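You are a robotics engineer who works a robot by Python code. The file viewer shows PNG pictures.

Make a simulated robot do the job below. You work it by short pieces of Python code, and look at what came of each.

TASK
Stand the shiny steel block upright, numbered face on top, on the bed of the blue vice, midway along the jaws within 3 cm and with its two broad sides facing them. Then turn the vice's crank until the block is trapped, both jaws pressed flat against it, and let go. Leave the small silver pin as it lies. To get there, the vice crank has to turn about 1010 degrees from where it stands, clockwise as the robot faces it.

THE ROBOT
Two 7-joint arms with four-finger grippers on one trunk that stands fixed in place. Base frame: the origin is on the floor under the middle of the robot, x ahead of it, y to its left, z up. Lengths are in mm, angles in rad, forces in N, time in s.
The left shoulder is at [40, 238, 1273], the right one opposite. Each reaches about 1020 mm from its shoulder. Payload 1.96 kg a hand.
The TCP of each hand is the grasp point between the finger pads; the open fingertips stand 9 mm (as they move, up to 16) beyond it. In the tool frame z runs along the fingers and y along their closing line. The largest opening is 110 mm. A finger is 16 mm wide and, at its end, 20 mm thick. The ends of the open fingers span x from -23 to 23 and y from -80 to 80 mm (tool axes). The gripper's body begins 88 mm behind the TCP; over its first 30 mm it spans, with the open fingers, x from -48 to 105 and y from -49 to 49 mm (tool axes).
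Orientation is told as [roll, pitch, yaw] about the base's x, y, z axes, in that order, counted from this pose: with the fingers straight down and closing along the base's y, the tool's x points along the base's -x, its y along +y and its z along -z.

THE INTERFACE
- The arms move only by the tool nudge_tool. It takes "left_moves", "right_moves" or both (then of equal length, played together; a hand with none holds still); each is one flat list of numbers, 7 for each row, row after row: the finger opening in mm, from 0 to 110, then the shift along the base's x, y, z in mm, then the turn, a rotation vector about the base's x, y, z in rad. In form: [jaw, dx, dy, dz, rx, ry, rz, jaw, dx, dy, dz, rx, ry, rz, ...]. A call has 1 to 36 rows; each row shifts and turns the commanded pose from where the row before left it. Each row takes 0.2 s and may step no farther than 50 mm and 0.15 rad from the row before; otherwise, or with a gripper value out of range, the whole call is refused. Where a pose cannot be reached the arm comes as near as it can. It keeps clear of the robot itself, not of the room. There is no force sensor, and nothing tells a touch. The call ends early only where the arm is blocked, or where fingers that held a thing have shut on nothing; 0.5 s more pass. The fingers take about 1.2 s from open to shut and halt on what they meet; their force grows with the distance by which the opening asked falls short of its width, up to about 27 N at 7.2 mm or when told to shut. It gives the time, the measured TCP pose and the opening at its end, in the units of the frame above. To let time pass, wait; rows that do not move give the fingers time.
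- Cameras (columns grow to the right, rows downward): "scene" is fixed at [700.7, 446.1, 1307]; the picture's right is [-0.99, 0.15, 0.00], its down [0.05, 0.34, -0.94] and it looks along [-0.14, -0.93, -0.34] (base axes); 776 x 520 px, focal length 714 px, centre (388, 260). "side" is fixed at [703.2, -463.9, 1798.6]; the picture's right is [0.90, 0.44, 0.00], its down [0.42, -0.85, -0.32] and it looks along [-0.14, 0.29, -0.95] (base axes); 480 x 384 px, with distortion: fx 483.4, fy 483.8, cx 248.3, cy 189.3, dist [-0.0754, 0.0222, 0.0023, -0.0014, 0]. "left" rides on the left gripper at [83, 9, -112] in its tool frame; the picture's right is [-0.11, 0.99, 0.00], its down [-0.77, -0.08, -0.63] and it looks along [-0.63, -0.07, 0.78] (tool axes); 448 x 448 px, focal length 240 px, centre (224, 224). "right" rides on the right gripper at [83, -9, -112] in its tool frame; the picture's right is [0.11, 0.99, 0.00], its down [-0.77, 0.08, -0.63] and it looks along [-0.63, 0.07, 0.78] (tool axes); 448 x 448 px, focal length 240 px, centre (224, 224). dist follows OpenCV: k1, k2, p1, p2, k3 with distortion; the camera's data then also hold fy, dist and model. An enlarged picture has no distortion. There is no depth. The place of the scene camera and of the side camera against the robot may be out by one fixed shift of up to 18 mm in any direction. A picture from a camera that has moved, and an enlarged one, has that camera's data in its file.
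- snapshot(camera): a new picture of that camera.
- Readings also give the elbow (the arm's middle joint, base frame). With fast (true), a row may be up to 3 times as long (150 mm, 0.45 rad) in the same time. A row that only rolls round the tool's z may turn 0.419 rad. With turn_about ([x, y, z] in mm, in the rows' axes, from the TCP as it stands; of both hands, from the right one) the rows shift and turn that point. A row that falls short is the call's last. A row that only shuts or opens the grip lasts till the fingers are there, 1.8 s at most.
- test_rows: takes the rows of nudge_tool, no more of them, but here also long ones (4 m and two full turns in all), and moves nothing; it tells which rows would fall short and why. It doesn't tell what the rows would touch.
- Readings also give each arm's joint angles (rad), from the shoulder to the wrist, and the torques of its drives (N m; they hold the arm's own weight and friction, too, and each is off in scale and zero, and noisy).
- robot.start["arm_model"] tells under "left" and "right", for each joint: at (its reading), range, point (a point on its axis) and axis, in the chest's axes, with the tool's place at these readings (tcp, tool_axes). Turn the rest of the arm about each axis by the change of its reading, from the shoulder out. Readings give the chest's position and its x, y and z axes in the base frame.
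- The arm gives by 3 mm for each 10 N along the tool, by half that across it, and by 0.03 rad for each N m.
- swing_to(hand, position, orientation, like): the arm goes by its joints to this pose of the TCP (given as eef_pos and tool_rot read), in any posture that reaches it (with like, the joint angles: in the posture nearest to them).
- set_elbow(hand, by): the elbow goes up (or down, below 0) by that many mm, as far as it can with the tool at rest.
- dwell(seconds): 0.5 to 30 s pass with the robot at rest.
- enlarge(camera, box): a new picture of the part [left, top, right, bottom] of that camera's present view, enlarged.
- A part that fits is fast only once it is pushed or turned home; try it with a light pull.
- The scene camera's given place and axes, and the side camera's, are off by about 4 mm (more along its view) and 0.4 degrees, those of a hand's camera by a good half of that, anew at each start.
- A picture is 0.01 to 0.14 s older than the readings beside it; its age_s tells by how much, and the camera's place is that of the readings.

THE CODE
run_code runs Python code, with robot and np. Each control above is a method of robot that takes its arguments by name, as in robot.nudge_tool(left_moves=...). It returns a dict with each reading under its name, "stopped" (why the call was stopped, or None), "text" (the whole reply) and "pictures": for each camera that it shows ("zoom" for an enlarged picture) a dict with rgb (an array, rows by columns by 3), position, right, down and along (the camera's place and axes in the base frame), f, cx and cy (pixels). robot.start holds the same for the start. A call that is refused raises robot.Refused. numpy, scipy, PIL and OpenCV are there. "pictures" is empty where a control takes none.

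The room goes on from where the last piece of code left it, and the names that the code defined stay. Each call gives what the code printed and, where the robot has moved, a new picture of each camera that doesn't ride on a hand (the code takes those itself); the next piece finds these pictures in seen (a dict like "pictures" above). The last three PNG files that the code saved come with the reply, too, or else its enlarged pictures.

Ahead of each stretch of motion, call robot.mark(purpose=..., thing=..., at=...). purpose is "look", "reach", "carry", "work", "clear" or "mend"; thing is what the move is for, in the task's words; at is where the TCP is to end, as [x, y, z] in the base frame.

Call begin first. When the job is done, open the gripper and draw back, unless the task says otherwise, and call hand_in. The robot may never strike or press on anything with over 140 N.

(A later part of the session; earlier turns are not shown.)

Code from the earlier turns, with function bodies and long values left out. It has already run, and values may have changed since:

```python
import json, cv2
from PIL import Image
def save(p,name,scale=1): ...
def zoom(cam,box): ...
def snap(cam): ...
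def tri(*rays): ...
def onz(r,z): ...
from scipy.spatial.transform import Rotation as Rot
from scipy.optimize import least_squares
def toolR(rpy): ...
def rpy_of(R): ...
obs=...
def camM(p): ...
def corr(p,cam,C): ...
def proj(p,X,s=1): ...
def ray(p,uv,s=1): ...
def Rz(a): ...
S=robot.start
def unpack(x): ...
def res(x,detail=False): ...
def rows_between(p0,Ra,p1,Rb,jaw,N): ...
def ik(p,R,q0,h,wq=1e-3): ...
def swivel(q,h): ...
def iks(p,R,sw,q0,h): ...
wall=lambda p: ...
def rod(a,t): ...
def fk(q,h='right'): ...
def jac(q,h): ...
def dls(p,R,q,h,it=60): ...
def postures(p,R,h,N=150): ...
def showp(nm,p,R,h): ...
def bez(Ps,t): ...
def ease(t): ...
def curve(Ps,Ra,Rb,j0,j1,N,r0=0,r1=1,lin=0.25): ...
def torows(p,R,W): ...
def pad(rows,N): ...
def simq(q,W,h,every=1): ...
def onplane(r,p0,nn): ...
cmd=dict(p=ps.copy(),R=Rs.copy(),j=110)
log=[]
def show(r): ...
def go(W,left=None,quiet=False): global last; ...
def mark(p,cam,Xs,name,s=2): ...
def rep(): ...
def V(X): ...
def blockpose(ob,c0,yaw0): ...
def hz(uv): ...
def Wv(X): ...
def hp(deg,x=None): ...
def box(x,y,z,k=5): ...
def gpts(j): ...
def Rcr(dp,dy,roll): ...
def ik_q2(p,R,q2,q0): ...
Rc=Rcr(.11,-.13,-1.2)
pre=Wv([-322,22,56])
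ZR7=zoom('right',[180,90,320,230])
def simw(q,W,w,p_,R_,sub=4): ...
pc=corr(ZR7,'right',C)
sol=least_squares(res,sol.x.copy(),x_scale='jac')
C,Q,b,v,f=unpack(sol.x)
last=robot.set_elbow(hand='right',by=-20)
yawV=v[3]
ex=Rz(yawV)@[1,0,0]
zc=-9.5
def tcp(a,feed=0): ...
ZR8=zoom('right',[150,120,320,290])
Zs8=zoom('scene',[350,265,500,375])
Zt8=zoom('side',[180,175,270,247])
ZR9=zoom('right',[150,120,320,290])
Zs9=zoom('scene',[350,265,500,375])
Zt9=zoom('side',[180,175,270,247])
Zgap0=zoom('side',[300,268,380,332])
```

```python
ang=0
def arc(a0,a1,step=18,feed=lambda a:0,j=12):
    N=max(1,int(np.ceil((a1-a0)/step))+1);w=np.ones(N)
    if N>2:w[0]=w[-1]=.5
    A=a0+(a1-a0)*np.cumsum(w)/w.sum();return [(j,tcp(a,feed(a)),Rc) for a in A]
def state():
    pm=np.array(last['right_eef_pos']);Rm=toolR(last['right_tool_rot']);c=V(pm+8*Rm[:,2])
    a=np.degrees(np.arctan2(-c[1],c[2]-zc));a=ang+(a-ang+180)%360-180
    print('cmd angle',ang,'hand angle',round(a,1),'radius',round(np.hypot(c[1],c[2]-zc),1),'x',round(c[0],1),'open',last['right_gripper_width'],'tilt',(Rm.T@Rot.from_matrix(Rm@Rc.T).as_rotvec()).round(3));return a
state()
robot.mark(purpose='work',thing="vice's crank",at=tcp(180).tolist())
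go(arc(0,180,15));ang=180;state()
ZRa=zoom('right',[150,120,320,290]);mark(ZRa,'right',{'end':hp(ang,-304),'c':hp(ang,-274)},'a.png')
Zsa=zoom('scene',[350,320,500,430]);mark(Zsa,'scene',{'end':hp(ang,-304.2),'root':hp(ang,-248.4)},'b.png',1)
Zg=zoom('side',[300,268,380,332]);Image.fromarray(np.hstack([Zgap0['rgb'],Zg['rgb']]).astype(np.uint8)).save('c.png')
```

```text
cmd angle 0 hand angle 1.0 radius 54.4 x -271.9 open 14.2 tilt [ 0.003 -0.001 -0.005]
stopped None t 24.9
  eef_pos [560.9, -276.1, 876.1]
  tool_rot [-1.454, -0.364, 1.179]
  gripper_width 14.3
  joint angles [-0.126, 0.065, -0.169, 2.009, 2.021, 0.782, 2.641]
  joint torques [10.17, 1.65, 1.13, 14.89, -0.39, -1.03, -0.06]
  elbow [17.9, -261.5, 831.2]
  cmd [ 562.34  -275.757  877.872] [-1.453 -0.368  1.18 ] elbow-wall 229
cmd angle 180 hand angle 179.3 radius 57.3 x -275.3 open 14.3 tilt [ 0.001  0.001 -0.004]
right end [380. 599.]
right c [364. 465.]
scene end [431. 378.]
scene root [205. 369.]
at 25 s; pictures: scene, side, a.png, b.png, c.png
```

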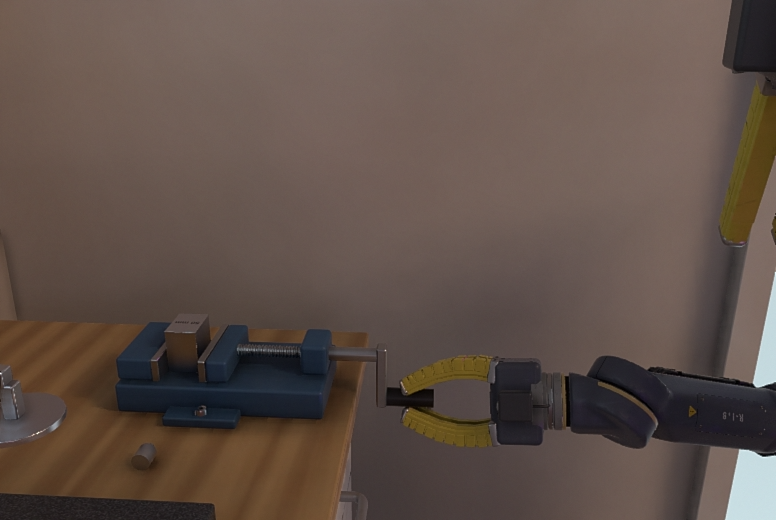

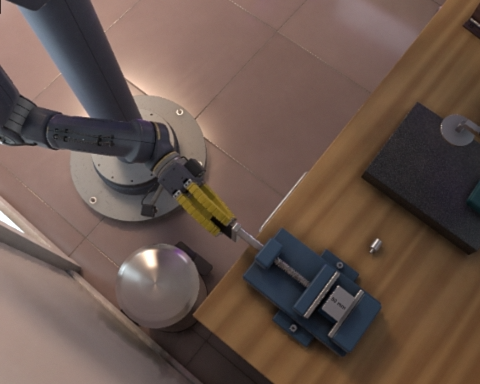

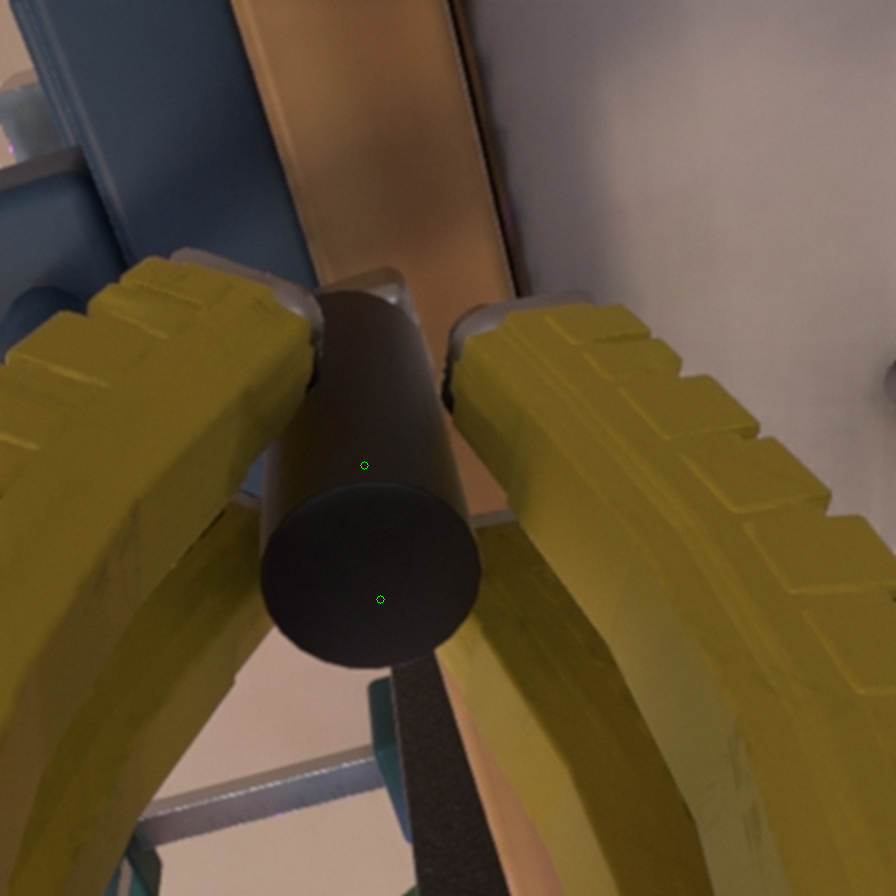

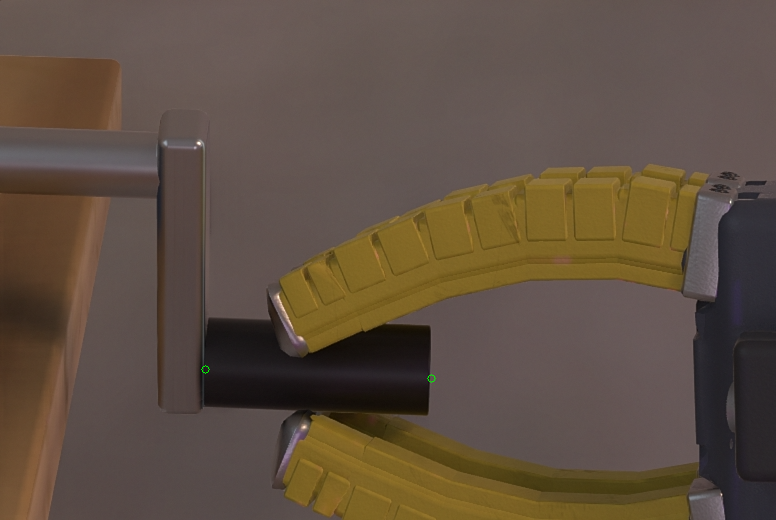

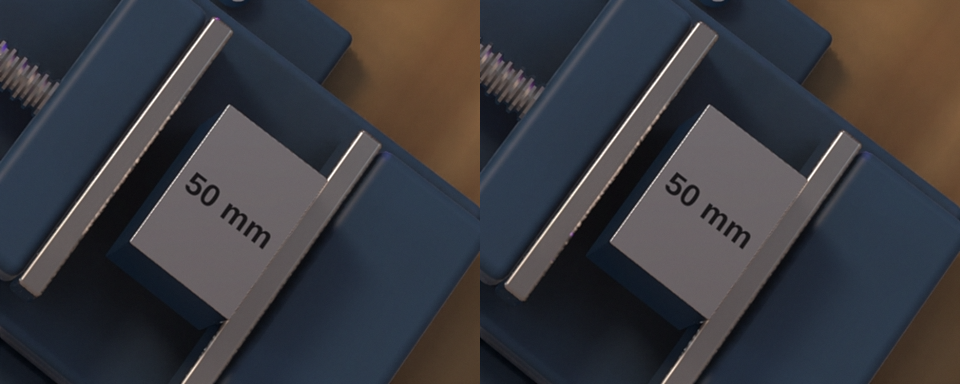

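```python
rad=55.2
for target in(540,900):
    robot.mark(purpose='work',thing="vice's crank",at=tcp(target).tolist())
    go(arc(ang,target,16));ang=target;a=state()
    if last['stopped'] or abs(a-ang)>5 or wall(last['right_elbow'])<205 or abs(last['right_gripper_width']-14.3)>2:break
ZRa=zoom('right',[150,120,320,290]);mark(ZRa,'right',{'end':hp(ang,-304),'c':hp(ang,-274)},'a.png')
Zsg=zoom('scene',[130,300,260,390]);save(Zsg,'b.png')
Zg=zoom('side',[300,268,380,332]);Image.fromarray(np.hstack([Zgap0['rgb'],Zg['rgb']]).astype(np.uint8)).save('c.png')
```

```text
stopped None t 30.1
  eef_pos [563.3, -277.5, 877.2]
  tool_rot [-1.451, -0.367, 1.179]
  gripper_width 12.5
  joint angles [-0.129, 0.014, -0.12, 2.009, 2.072, 0.728, 2.583]
  joint torques [9.33, -0.69, 1.63, 14.58, -0.52, -0.92, -0.09]
  elbow [14.5, -241.3, 831.7]
  cmd [ 562.34  -275.757  878.172] [-1.453 -0.368  1.18 ] elbow-wall 248
cmd angle 540 hand angle 538.5 radius 56.2 x -272.7 open 12.5 tilt [-0.002  0.001 -0.001]
stopped None t 35.2
  eef_pos [561.7, -279.0, 877.8]
  tool_rot [-1.457, -0.37, 1.181]
  gripper_width 13.7
  joint angles [-0.136, -0.04, -0.068, 2.009, 2.128, 0.656, 2.525]
  joint torques [9.58, 0.43, 0.25, 14.81, -0.26, -1.2, -0.02]
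  elbow [12.0, -218.5, 834.2]
  cmd [ 562.34  -275.757  878.172] [-1.453 -0.368  1.18 ] elbow-wall 269
cmd angle 900 hand angle 896.6 radius 55.6 x -273.9 open 13.7 tilt [ 0.004 -0.001  0.001]
right end [393. 610.]
right c [375. 473.]
at 35 s; pictures: scene, side, a.png, b.png, c.png
```

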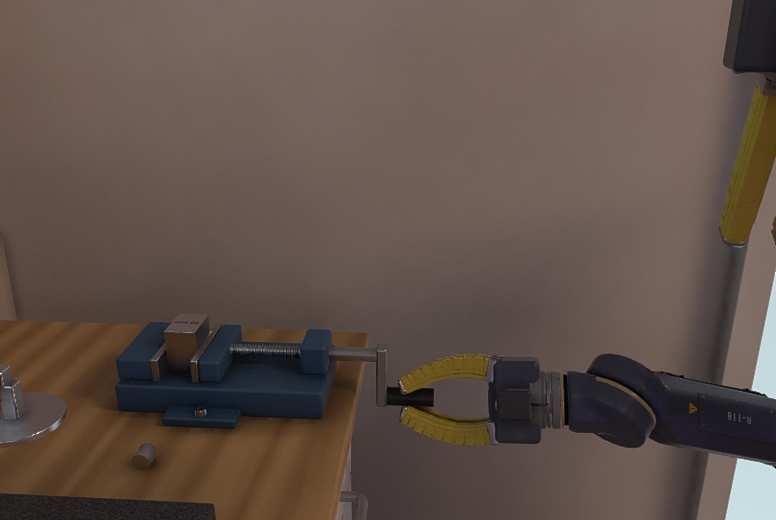

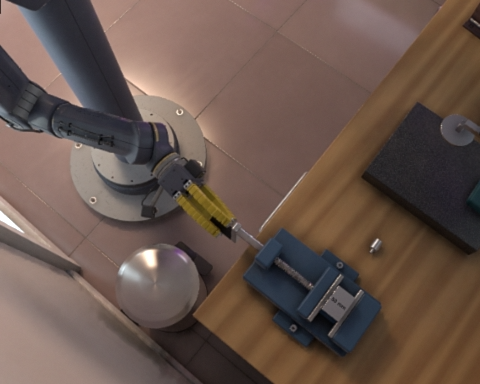

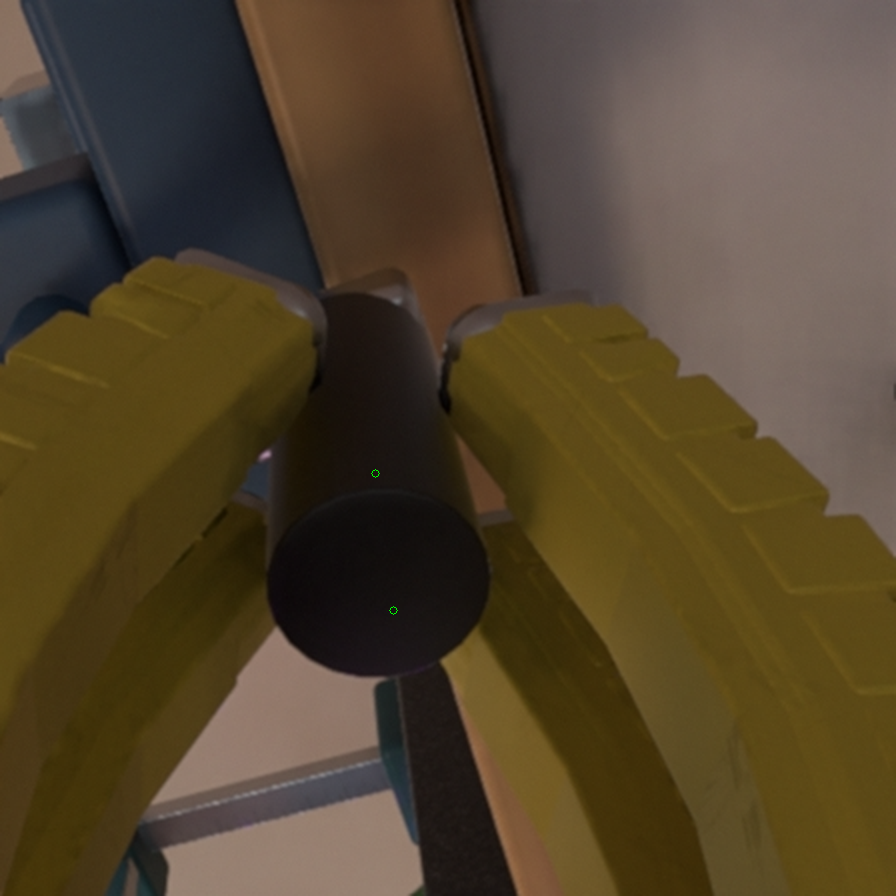

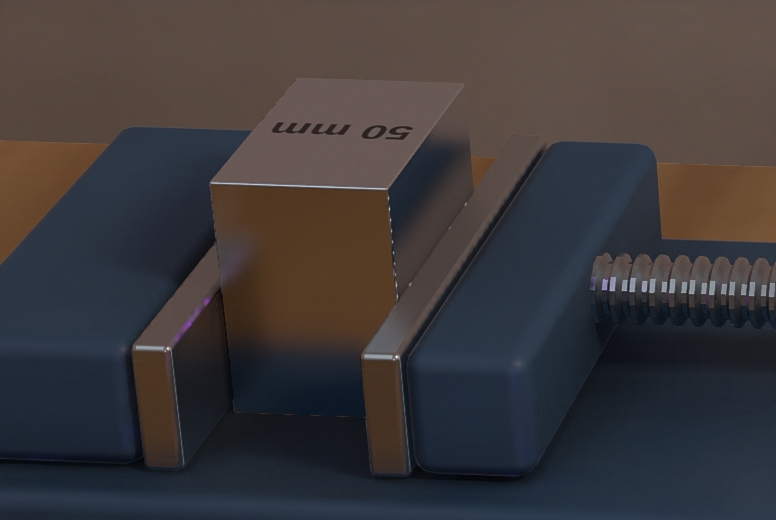

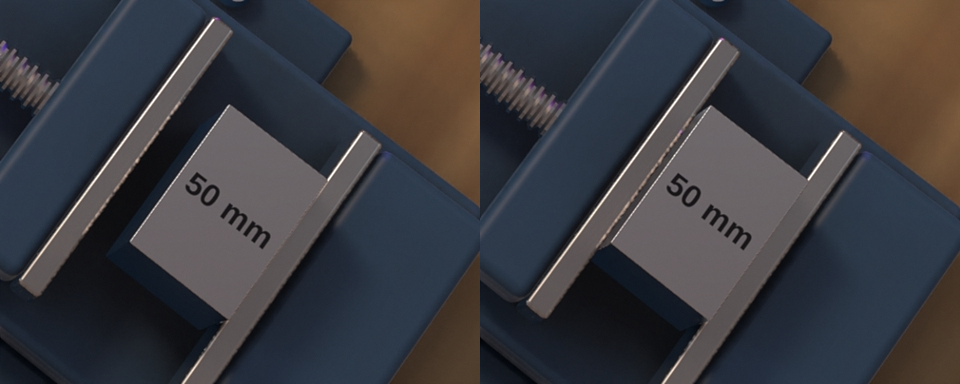

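```python
robot.mark(purpose='work',thing="vice's crank",at=tcp(1000).tolist())
go(arc(ang,1000,11,j=0));ang=1000;a=state()
hist=[]
def look(tag=''):
    Z1=zoom('scene',[350,300,480,387]);Z2=zoom('side',[190,175,270,239]);Z3=zoom('side',[300,268,380,332]);Z4=zoom('scene',[130,300,260,390]);Z5=zoom('right',[150,120,320,290])
    hist.append(dict(ang=ang,r=last,Z=(Z1,Z2,Z3,Z4,Z5)))
    mark(Z1,'scene',{'end':hp(ang,-304.2)},'a.png',1);mark(Z5,'right',{'end':hp(ang,-304.2)},'b.png');save(Z4,'c.png')
look()
```

```text
stopped None t 37.7
  eef_pos [575.0, -223.5, 938.2]
  tool_rot [-1.446, -0.385, 1.174]
  gripper_width 4.5
  joint angles [-0.068, -0.136, -0.155, 2.108, 2.103, 0.845, 2.311]
  joint torques [19.03, -3.49, -3.49, 20.53, -1.19, -4.06, -0.4]
  elbow [44.9, -173.3, 832.8]
  cmd [ 574.103 -222.683  942.957] [-1.453 -0.368  1.18 ] elbow-wall 321
cmd angle 1000 hand angle 995.1 radius 54.0 x -273.0 open 4.5 tilt [-0.005  0.003  0.017]
scene end [511. 435.]
right end [342. 616.]
at 38 s; pictures: scene, side, a.png, b.png, c.png
```

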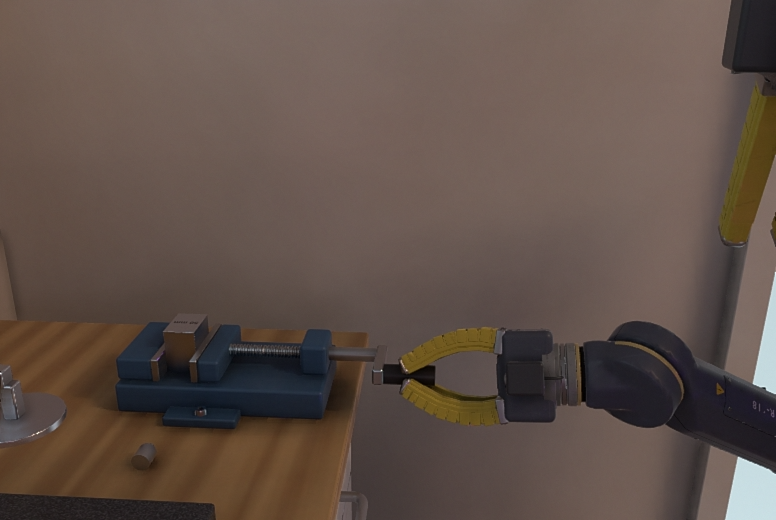

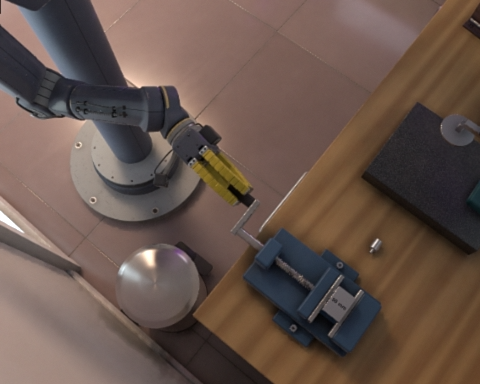

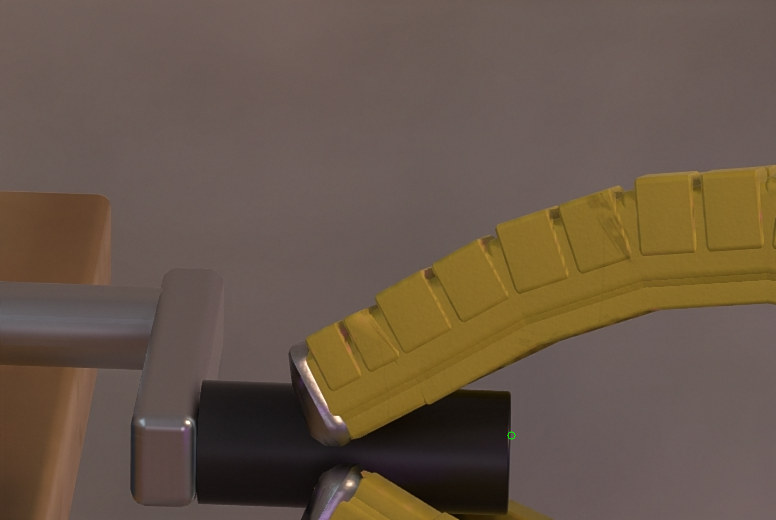

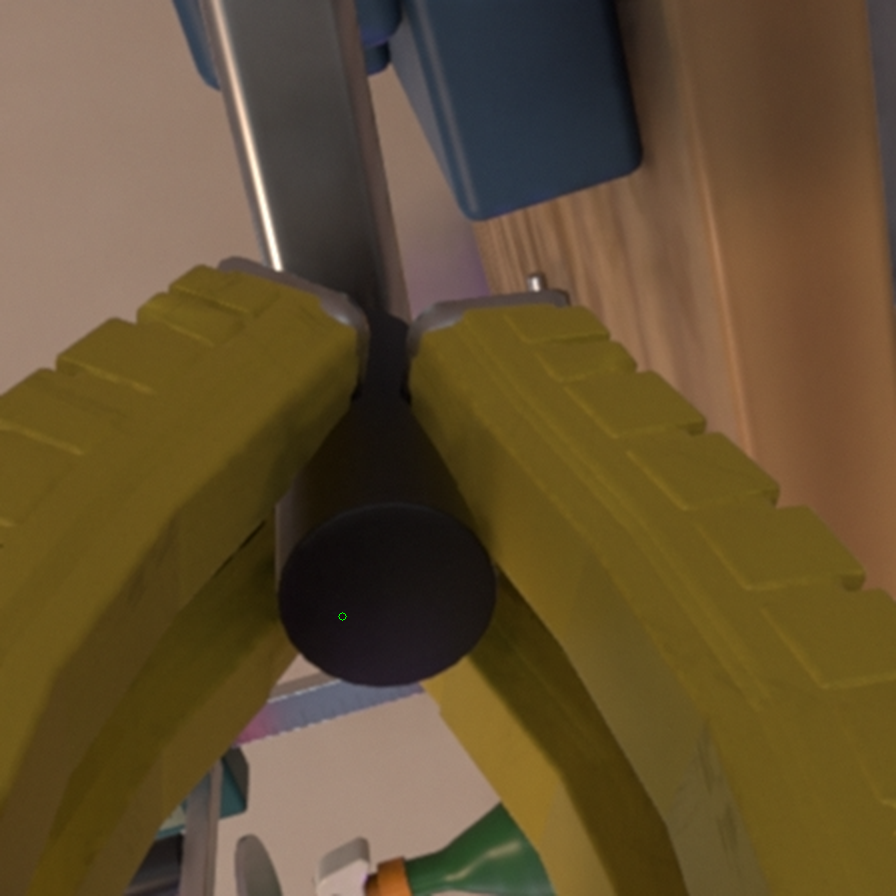

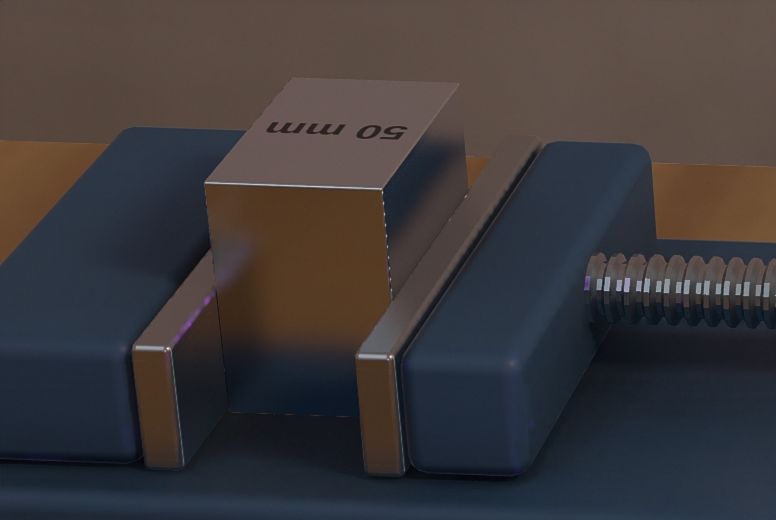

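```python
def greg(q):
    p,R,J,A=fk(q);g=np.array([0,0,9.81]);cols=[]
    for X,upto in[(J[3],3),(J[5],5),(p,7)]:
        cols.append([np.cross(A[i],(X-J[i])/1000)@g if i<upto else 0 for i in range(7)])
    return np.array(cols).T
freeR=[S]+[r for c,r in log if c['j']>=12]
Wt=np.array([1,1,1,1,4,4,4.])
mg=np.linalg.lstsq(np.vstack([greg(r['right_joint angles'])*Wt[:,None] for r in freeR]),np.concatenate([np.array(r['right_joint torques'])*Wt for r in freeR]),rcond=None)[0]
def force(r,a):
    q=r['right_joint angles'];t=np.array(r['right_joint torques'])-greg(q)@mg;Jm=jac(q,'right')[2]
    M=np.c_[Jm[:3].T/1000,Jm[3:].T@ex];F=np.linalg.lstsq(M*Wt[:,None],t*Wt,rcond=None)[0];Fv=Rz(-yawV)@F[:3];a=np.radians(a)
    return 'F axial %.0f tangential %.0f radial %.0f twist %.2f'%(Fv[0],Fv@[0,-np.cos(a),-np.sin(a)],Fv@[0,-np.sin(a),np.cos(a)],F[3])
print(mg)
for (c,r),a in zip(log[-4:],(180,540,900,1000)):print(a,force(r,a))
robot.mark(purpose='work',thing="vice's crank",at=tcp(1014).tolist())
go(arc(ang,1014,7,j=0));ang=1014;a=state();print(force(last,a));look()
```

```text
[2.971 2.732 0.636]
180 F axial -3 tangential -1 radial -2 twist 0.18
540 F axial -6 tangential -2 radial -2 twist 0.16
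900 F axial -5 tangential -1 radial -2 twist 0.19
1000 F axial -2 tangential 14 radial 4 twist -0.13
stopped None t 38.6
  eef_pos [573.3, -226.1, 953.7]
  tool_rot [-1.451, -0.379, 1.179]
  gripper_width 5.3
  joint angles [-0.056, -0.124, -0.161, 2.143, 2.122, 0.887, 2.26]
  joint torques [19.49, -4.15, -2.0, 21.65, -1.56, -4.26, -0.21]
  elbow [44.2, -177.0, 834.5]
  cmd [ 573.252 -226.524  955.824] [-1.453 -0.368  1.18 ] elbow-wall 317
cmd angle 1014 hand angle 1011.8 radius 54.8 x -274.0 open 5.3 tilt [-0.002 -0.     0.011]
F axial -4 tangential 16 radial 6 twist 0.04
scene end [514. 361.]
right end [371. 600.]
at 39 s; pictures: scene, side, a.png, b.png, c.png
```

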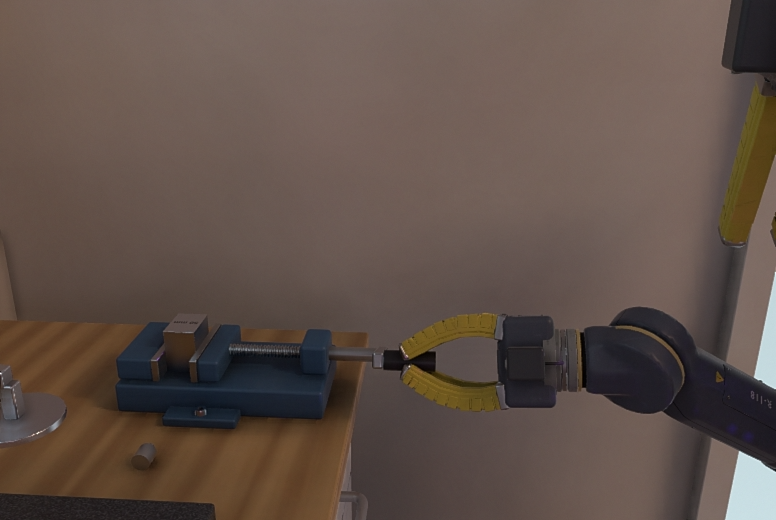

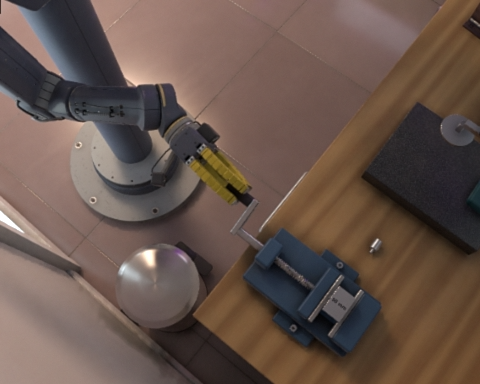

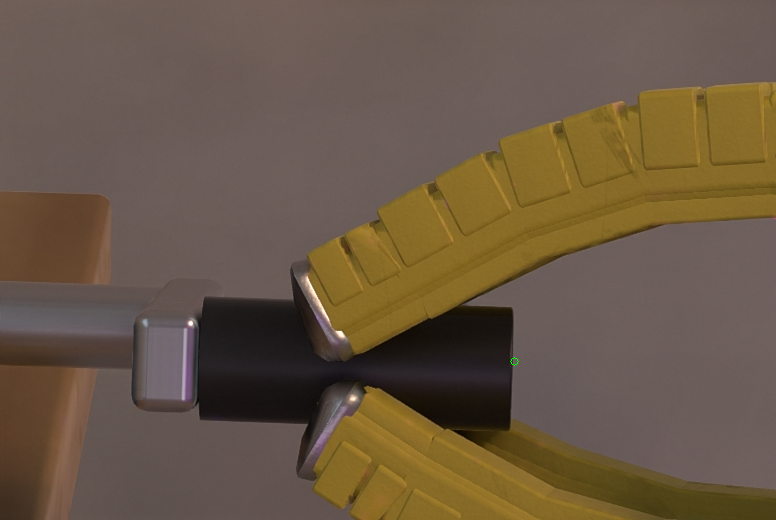

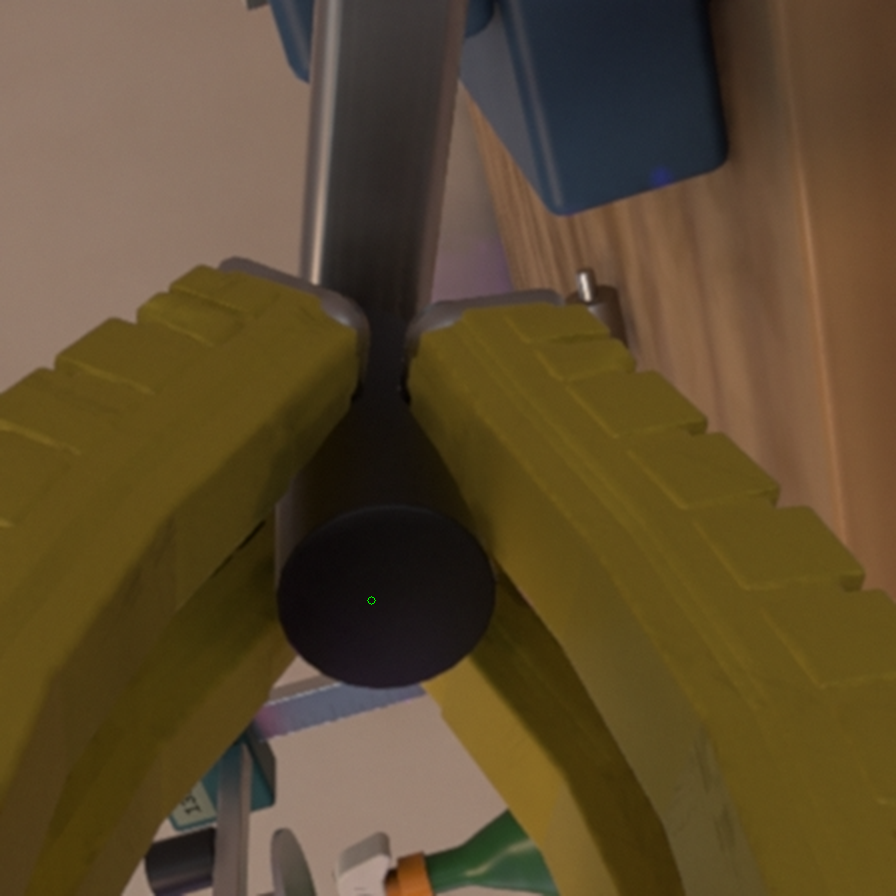

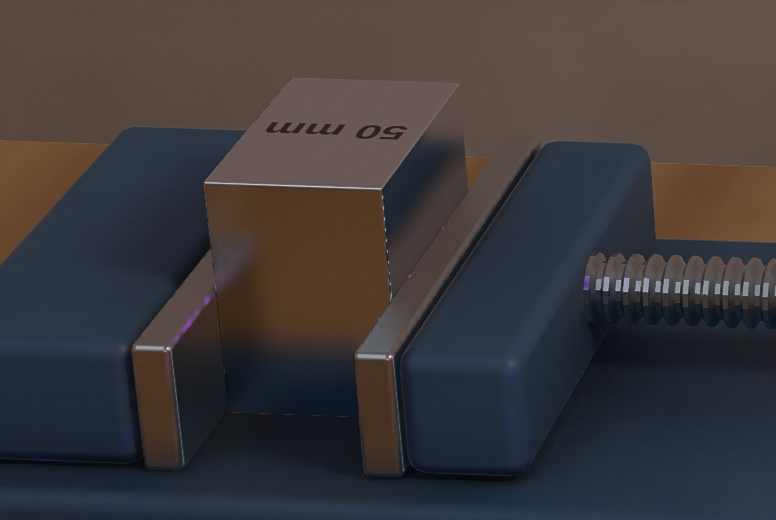

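```python
import re
for _ in range(3):
    robot.mark(purpose='work',thing="vice's crank",at=tcp(ang+9).tolist())
    go(arc(ang,ang+9,9,j=0),quiet=True);ang+=9;a=state();s=force(last,a);print(s,last['right_joint torques']);look()
    Ft=float(re.search(r'tangential (-?\d+)',s).group(1))
    if last['stopped'] or Ft>33 or ang-a>7:break
```

```text
cmd angle 1023 hand angle 1018.7 radius 54.0 x -275.2 open 5.3 tilt [-0.008 -0.001  0.019]
F axial -4 tangential 25 radial 6 twist -0.10 [23.62, -1.46, 0.89, 26.19, -3.03, -5.55, -0.38]
scene end [515. 312.]
right end [339. 589.]
cmd angle 1032 hand angle 1023.5 radius 53.1 x -274.2 open 6.3 tilt [-0.018 -0.003  0.02 ]
F axial -3 tangential 34 radial 6 twist -0.13 [26.12, 1.57, 4.8, 29.6, -4.65, -6.58, -0.28]
scene end [516. 264.]
right end [309. 570.]
at 40 s; pictures: scene, side, a.png, b.png, c.png
```

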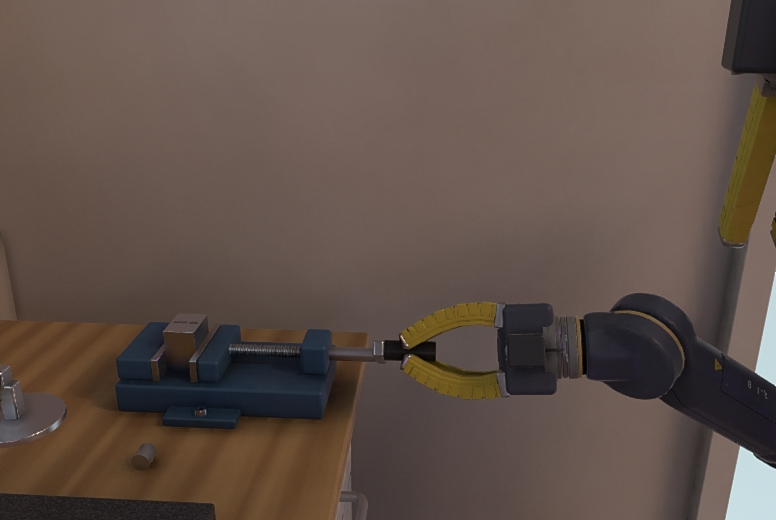

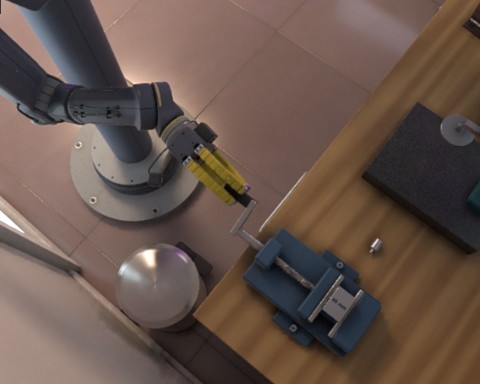

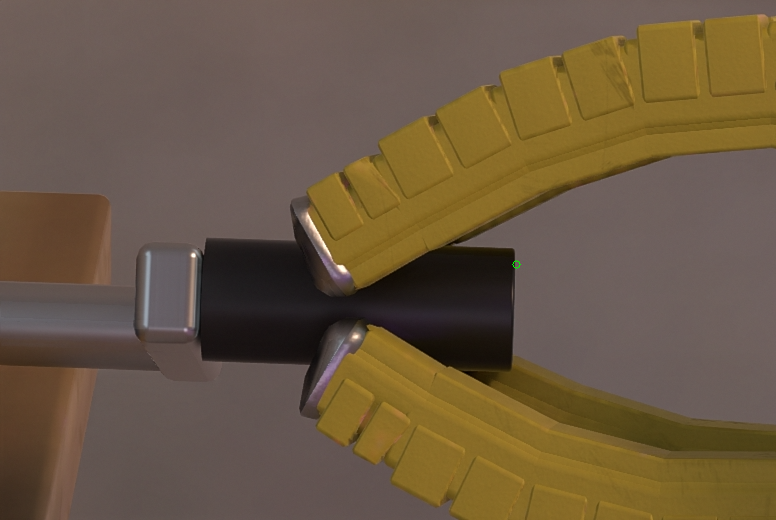

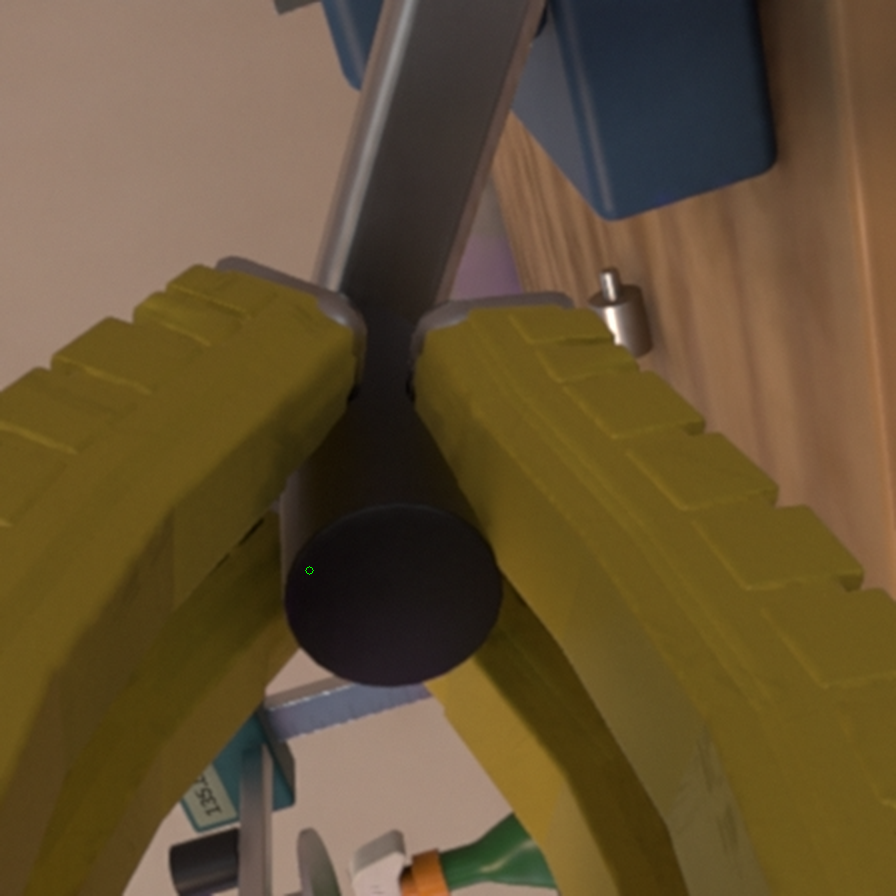

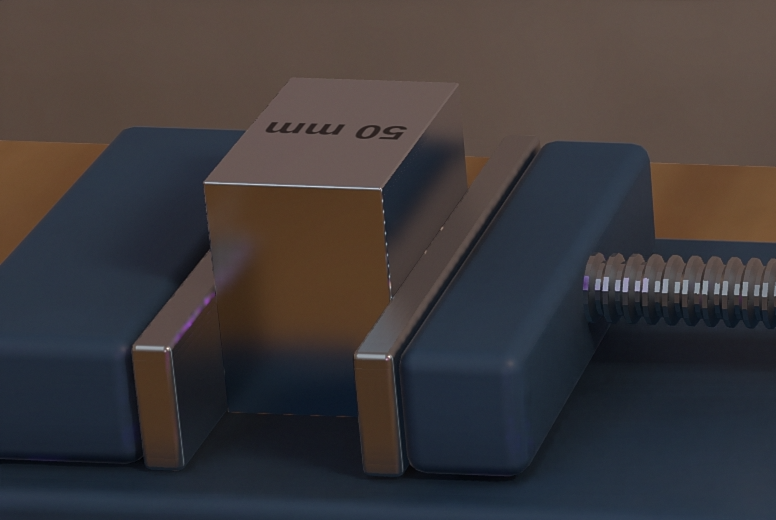

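```python
robot.mark(purpose='work',thing="vice's crank",at=tcp(ang+8).tolist())
go(arc(ang,ang+8,9,j=0),quiet=True);ang+=8;a=state();print(force(last,a),last['right_joint torques']);look()
def shift(A,B,bx):
    g=lambda p:cv2.cvtColor(np.asarray(p['rgb']).astype(np.uint8),cv2.COLOR_RGB2GRAY)[bx[1]:bx[3],bx[0]:bx[2]].astype(np.float32)
    return cv2.findTransformECC(g(A),g(B),np.eye(2,3,dtype=np.float32),cv2.MOTION_TRANSLATION)[1][:,2]
for h in hist:print(h['ang'],'block px',shift(hist[0]['Z'][3],h['Z'][3],(255,105,420,155)),'jaw px',shift(hist[0]['Z'][3],h['Z'][3],(345,340,540,490)),'fixed px',shift(hist[0]['Z'][3],h['Z'][3],(110,330,200,480)))
```

```text
cmd angle 1040 hand angle 1025.9 radius 54.7 x -275.2 open 6.3 tilt [-0.02  -0.002  0.018]
F axial -2 tangential 44 radial 3 twist -0.14 [29.08, 3.66, 10.41, 33.17, -6.51, -7.52, -0.31]
scene end [517. 223.]
right end [277. 556.]
1000 block px [-0. -0.] jaw px [-0. -0.] fixed px [-0.  0.]
1014 block px [-0.423 -0.004] jaw px [-0.858 -0.037] fixed px [ 0.002 -0.006]
1023 block px [-0.628 -0.03 ] jaw px [-1.256 -0.05 ] fixed px [-0.013  0.004]
1032 block px [-0.73  -0.027] jaw px [-1.463 -0.065] fixed px [-0.011 -0.003]
1040 block px [-0.823 -0.019] jaw px [-1.602 -0.098] fixed px [-0.012 -0.007]
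at 41 s; pictures: scene, side, a.png, b.png, c.png
```

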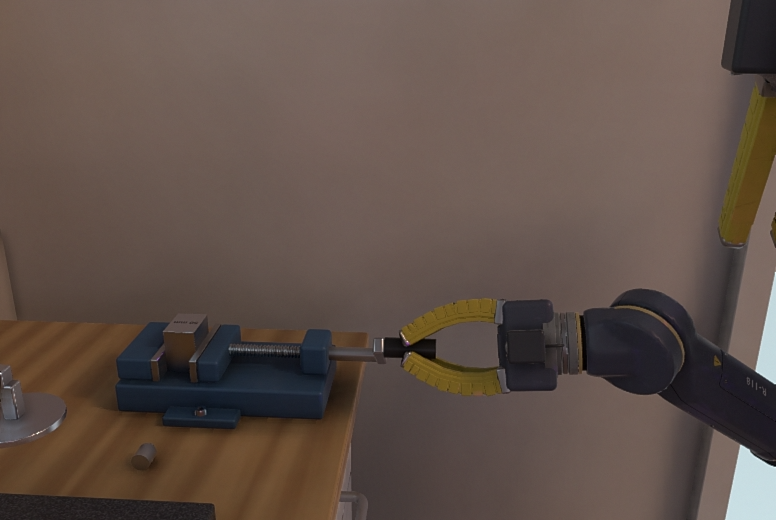

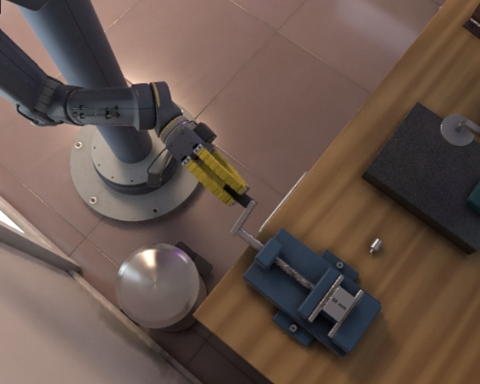

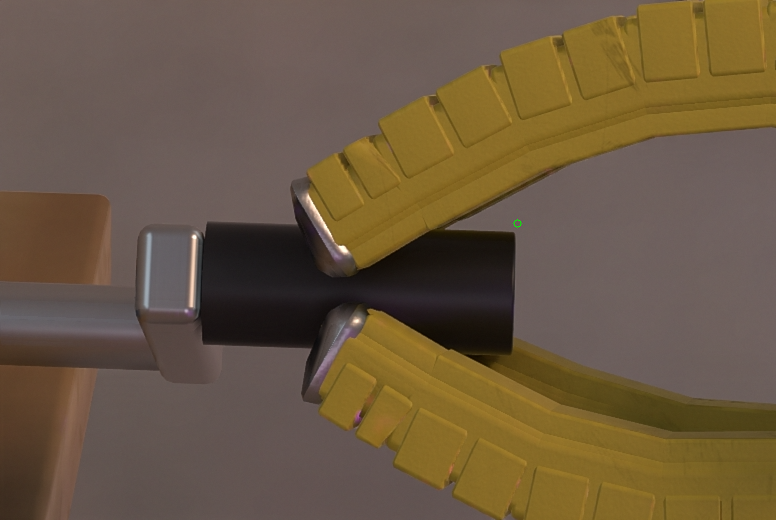

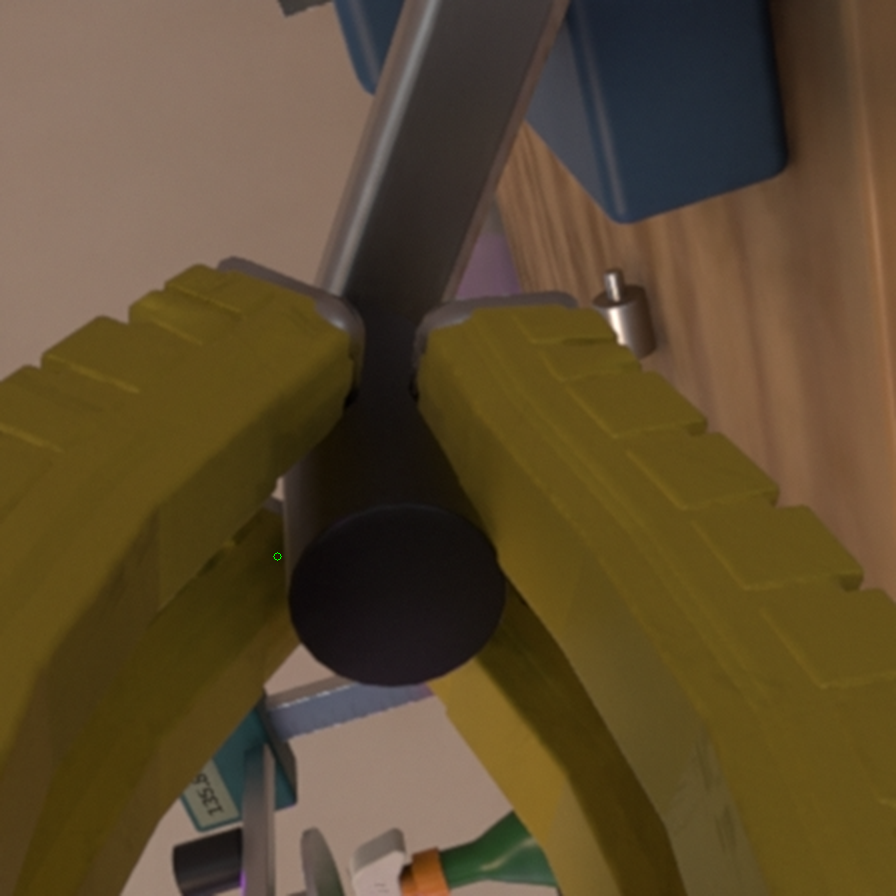

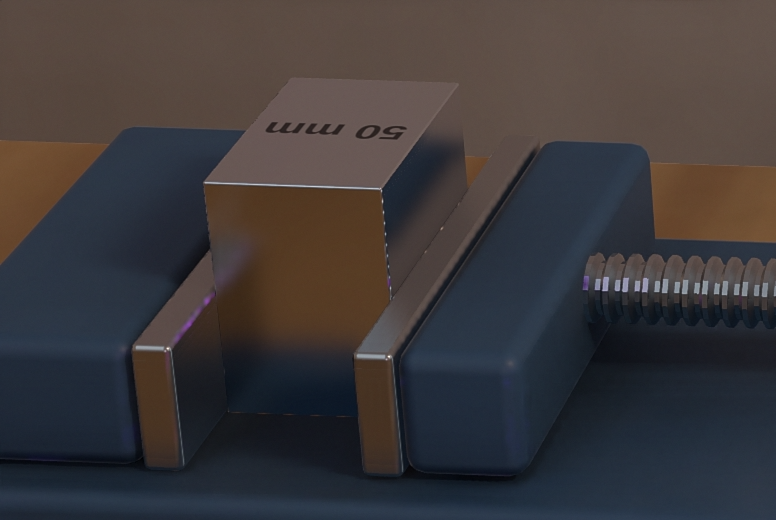

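```python
robot.mark(purpose='clear',thing="vice's crank",at=tcp(1028).tolist())
go([(20,tcp(1034),Rc),(40,tcp(1028),Rc),(60,tcp(1028),Rc)]);ang=1028;look()
for h in hist[-2:]:print(h['ang'],'block px',shift(hist[0]['Z'][3],h['Z'][3],(255,105,420,155)),'jaw px',shift(hist[0]['Z'][3],h['Z'][3],(345,340,540,490)))
back=cmd['p']-ex*115+[0,0,-25]
Wb=curve([cmd['p'],cmd['p']-ex*80,back],Rc,Rc,60,110,7)
print(robot.test_rows(right_moves=torows(cmd['p'],cmd['R'],Wb))['text'])
o=simw(last['right_joint angles'],Wb,[1]*7,cmd['p'],Rc);print(o[-1],[round(wall(fk(q)[2][3])) for q in o])
```

```text
stopped None t 42.2
  eef_pos [571.6, -234.9, 968.9]
  tool_rot [-1.455, -0.367, 1.183]
  gripper_width 61.0
  joint angles [-0.04, -0.105, -0.161, 2.178, 2.143, 0.934, 2.204]
  joint torques [10.2, -1.71, 0.16, 13.01, -0.34, -1.05, 0.06]
  elbow [57.0, -185.3, 835.8]
  cmd [ 571.752 -233.289  967.356] [-1.453 -0.368  1.18 ] elbow-wall 311
scene end [516. 285.]
right end [404. 593.]
1040 block px [-0.823 -0.019] jaw px [-1.602 -0.098]
1028 block px [-0.815 -0.024] jaw px [-1.608 -0.097]
every row is in reach
[-0.349 -0.171 -0.226  2.323  2.009  0.772  2.348] [310, 311, 311, 311, 311, 311, 311]
at 42 s; pictures: scene, side, a.png, b.png, c.png
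```

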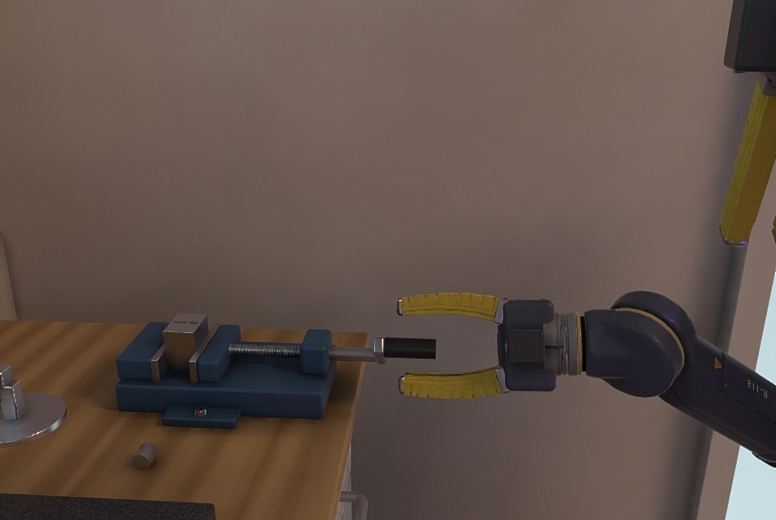

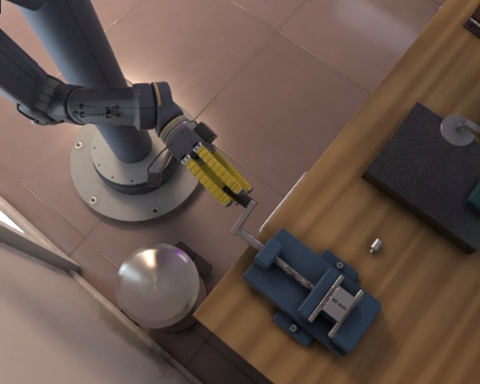

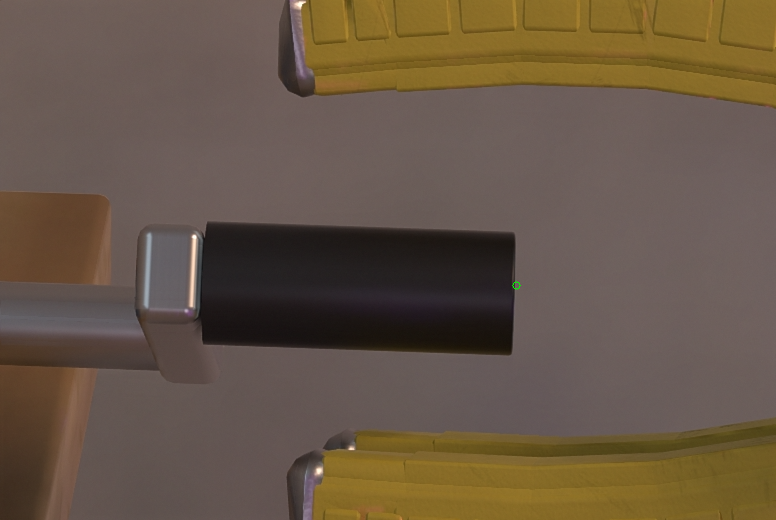

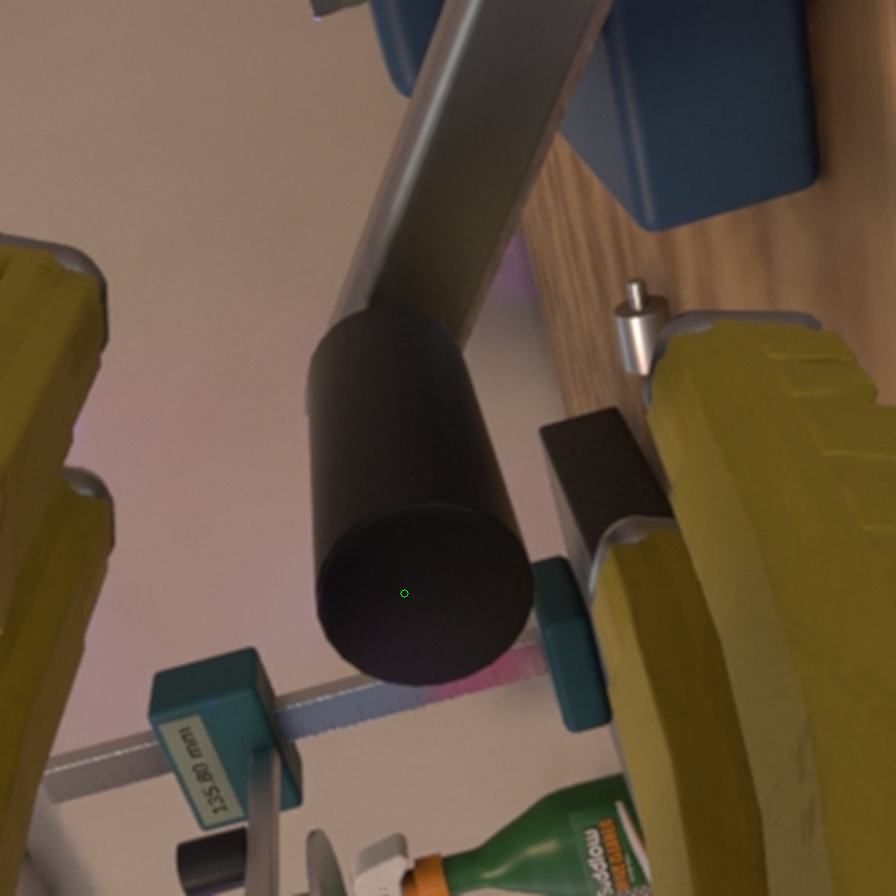

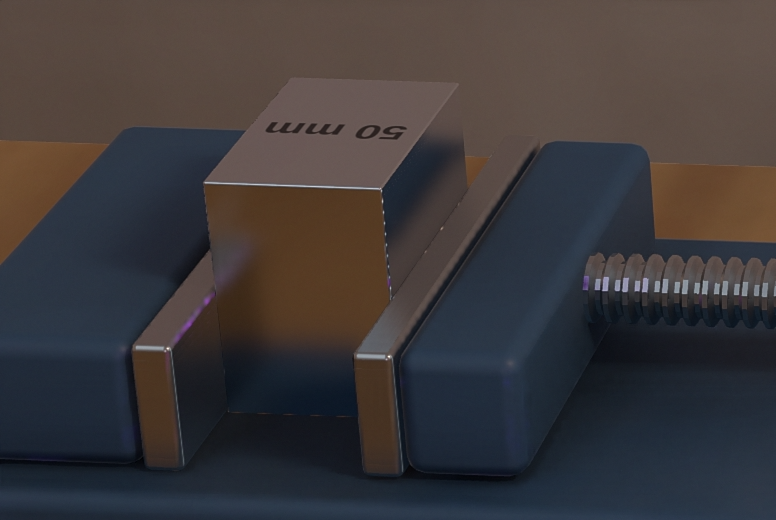

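```python
robot.mark(purpose='clear',thing="vice's crank",at=back.tolist())
go(Wb)
Z4=zoom('scene',[130,300,260,390]);Z3=zoom('side',[300,268,380,332]);save(Z4,'a.png');save(Z3,'b.png',2)
print('jaw shift px',shift(hist[-1]['Z'][3],Z4,(345,340,540,490)))
x,e=blockpose([(k,'scene',Z4,uv,1) for k,uv in {'nearL':(382,188),'farL':(204,183),'farR':(292,78),'nearR':(459,83),'farL_bot':(228,412)}.items()],Wv([-18,0,24]),yawV)
print('block top in vice frame',V(x[:3]),'tilt deg',np.degrees(x[3:5]),'yaw vs jaws',np.degrees(x[5]-yawV),e)
```

```text
stopped None t 44.1
  eef_pos [460.1, -208.4, 942.2]
  tool_rot [-1.452, -0.371, 1.183]
  gripper_width 110.0
  joint angles [-0.333, -0.12, -0.26, 2.325, 1.967, 0.834, 2.384]
  joint torques [3.4, -3.28, -0.51, 13.58, -0.57, -0.91, -0.1]
  elbow [-72.1, -178.5, 847.8]
  cmd [ 459.477 -208.405  942.356] [-1.453 -0.368  1.18 ] elbow-wall 290
jaw shift px [0.001 0.001]
block top in vice frame [-19.073   4.945  25.405] tilt deg [ 0.097 -0.043] yaw vs jaws 0.10049236481450313 0.7523472640937428
at 44 s; pictures: scene, side, a.png, b.png
```

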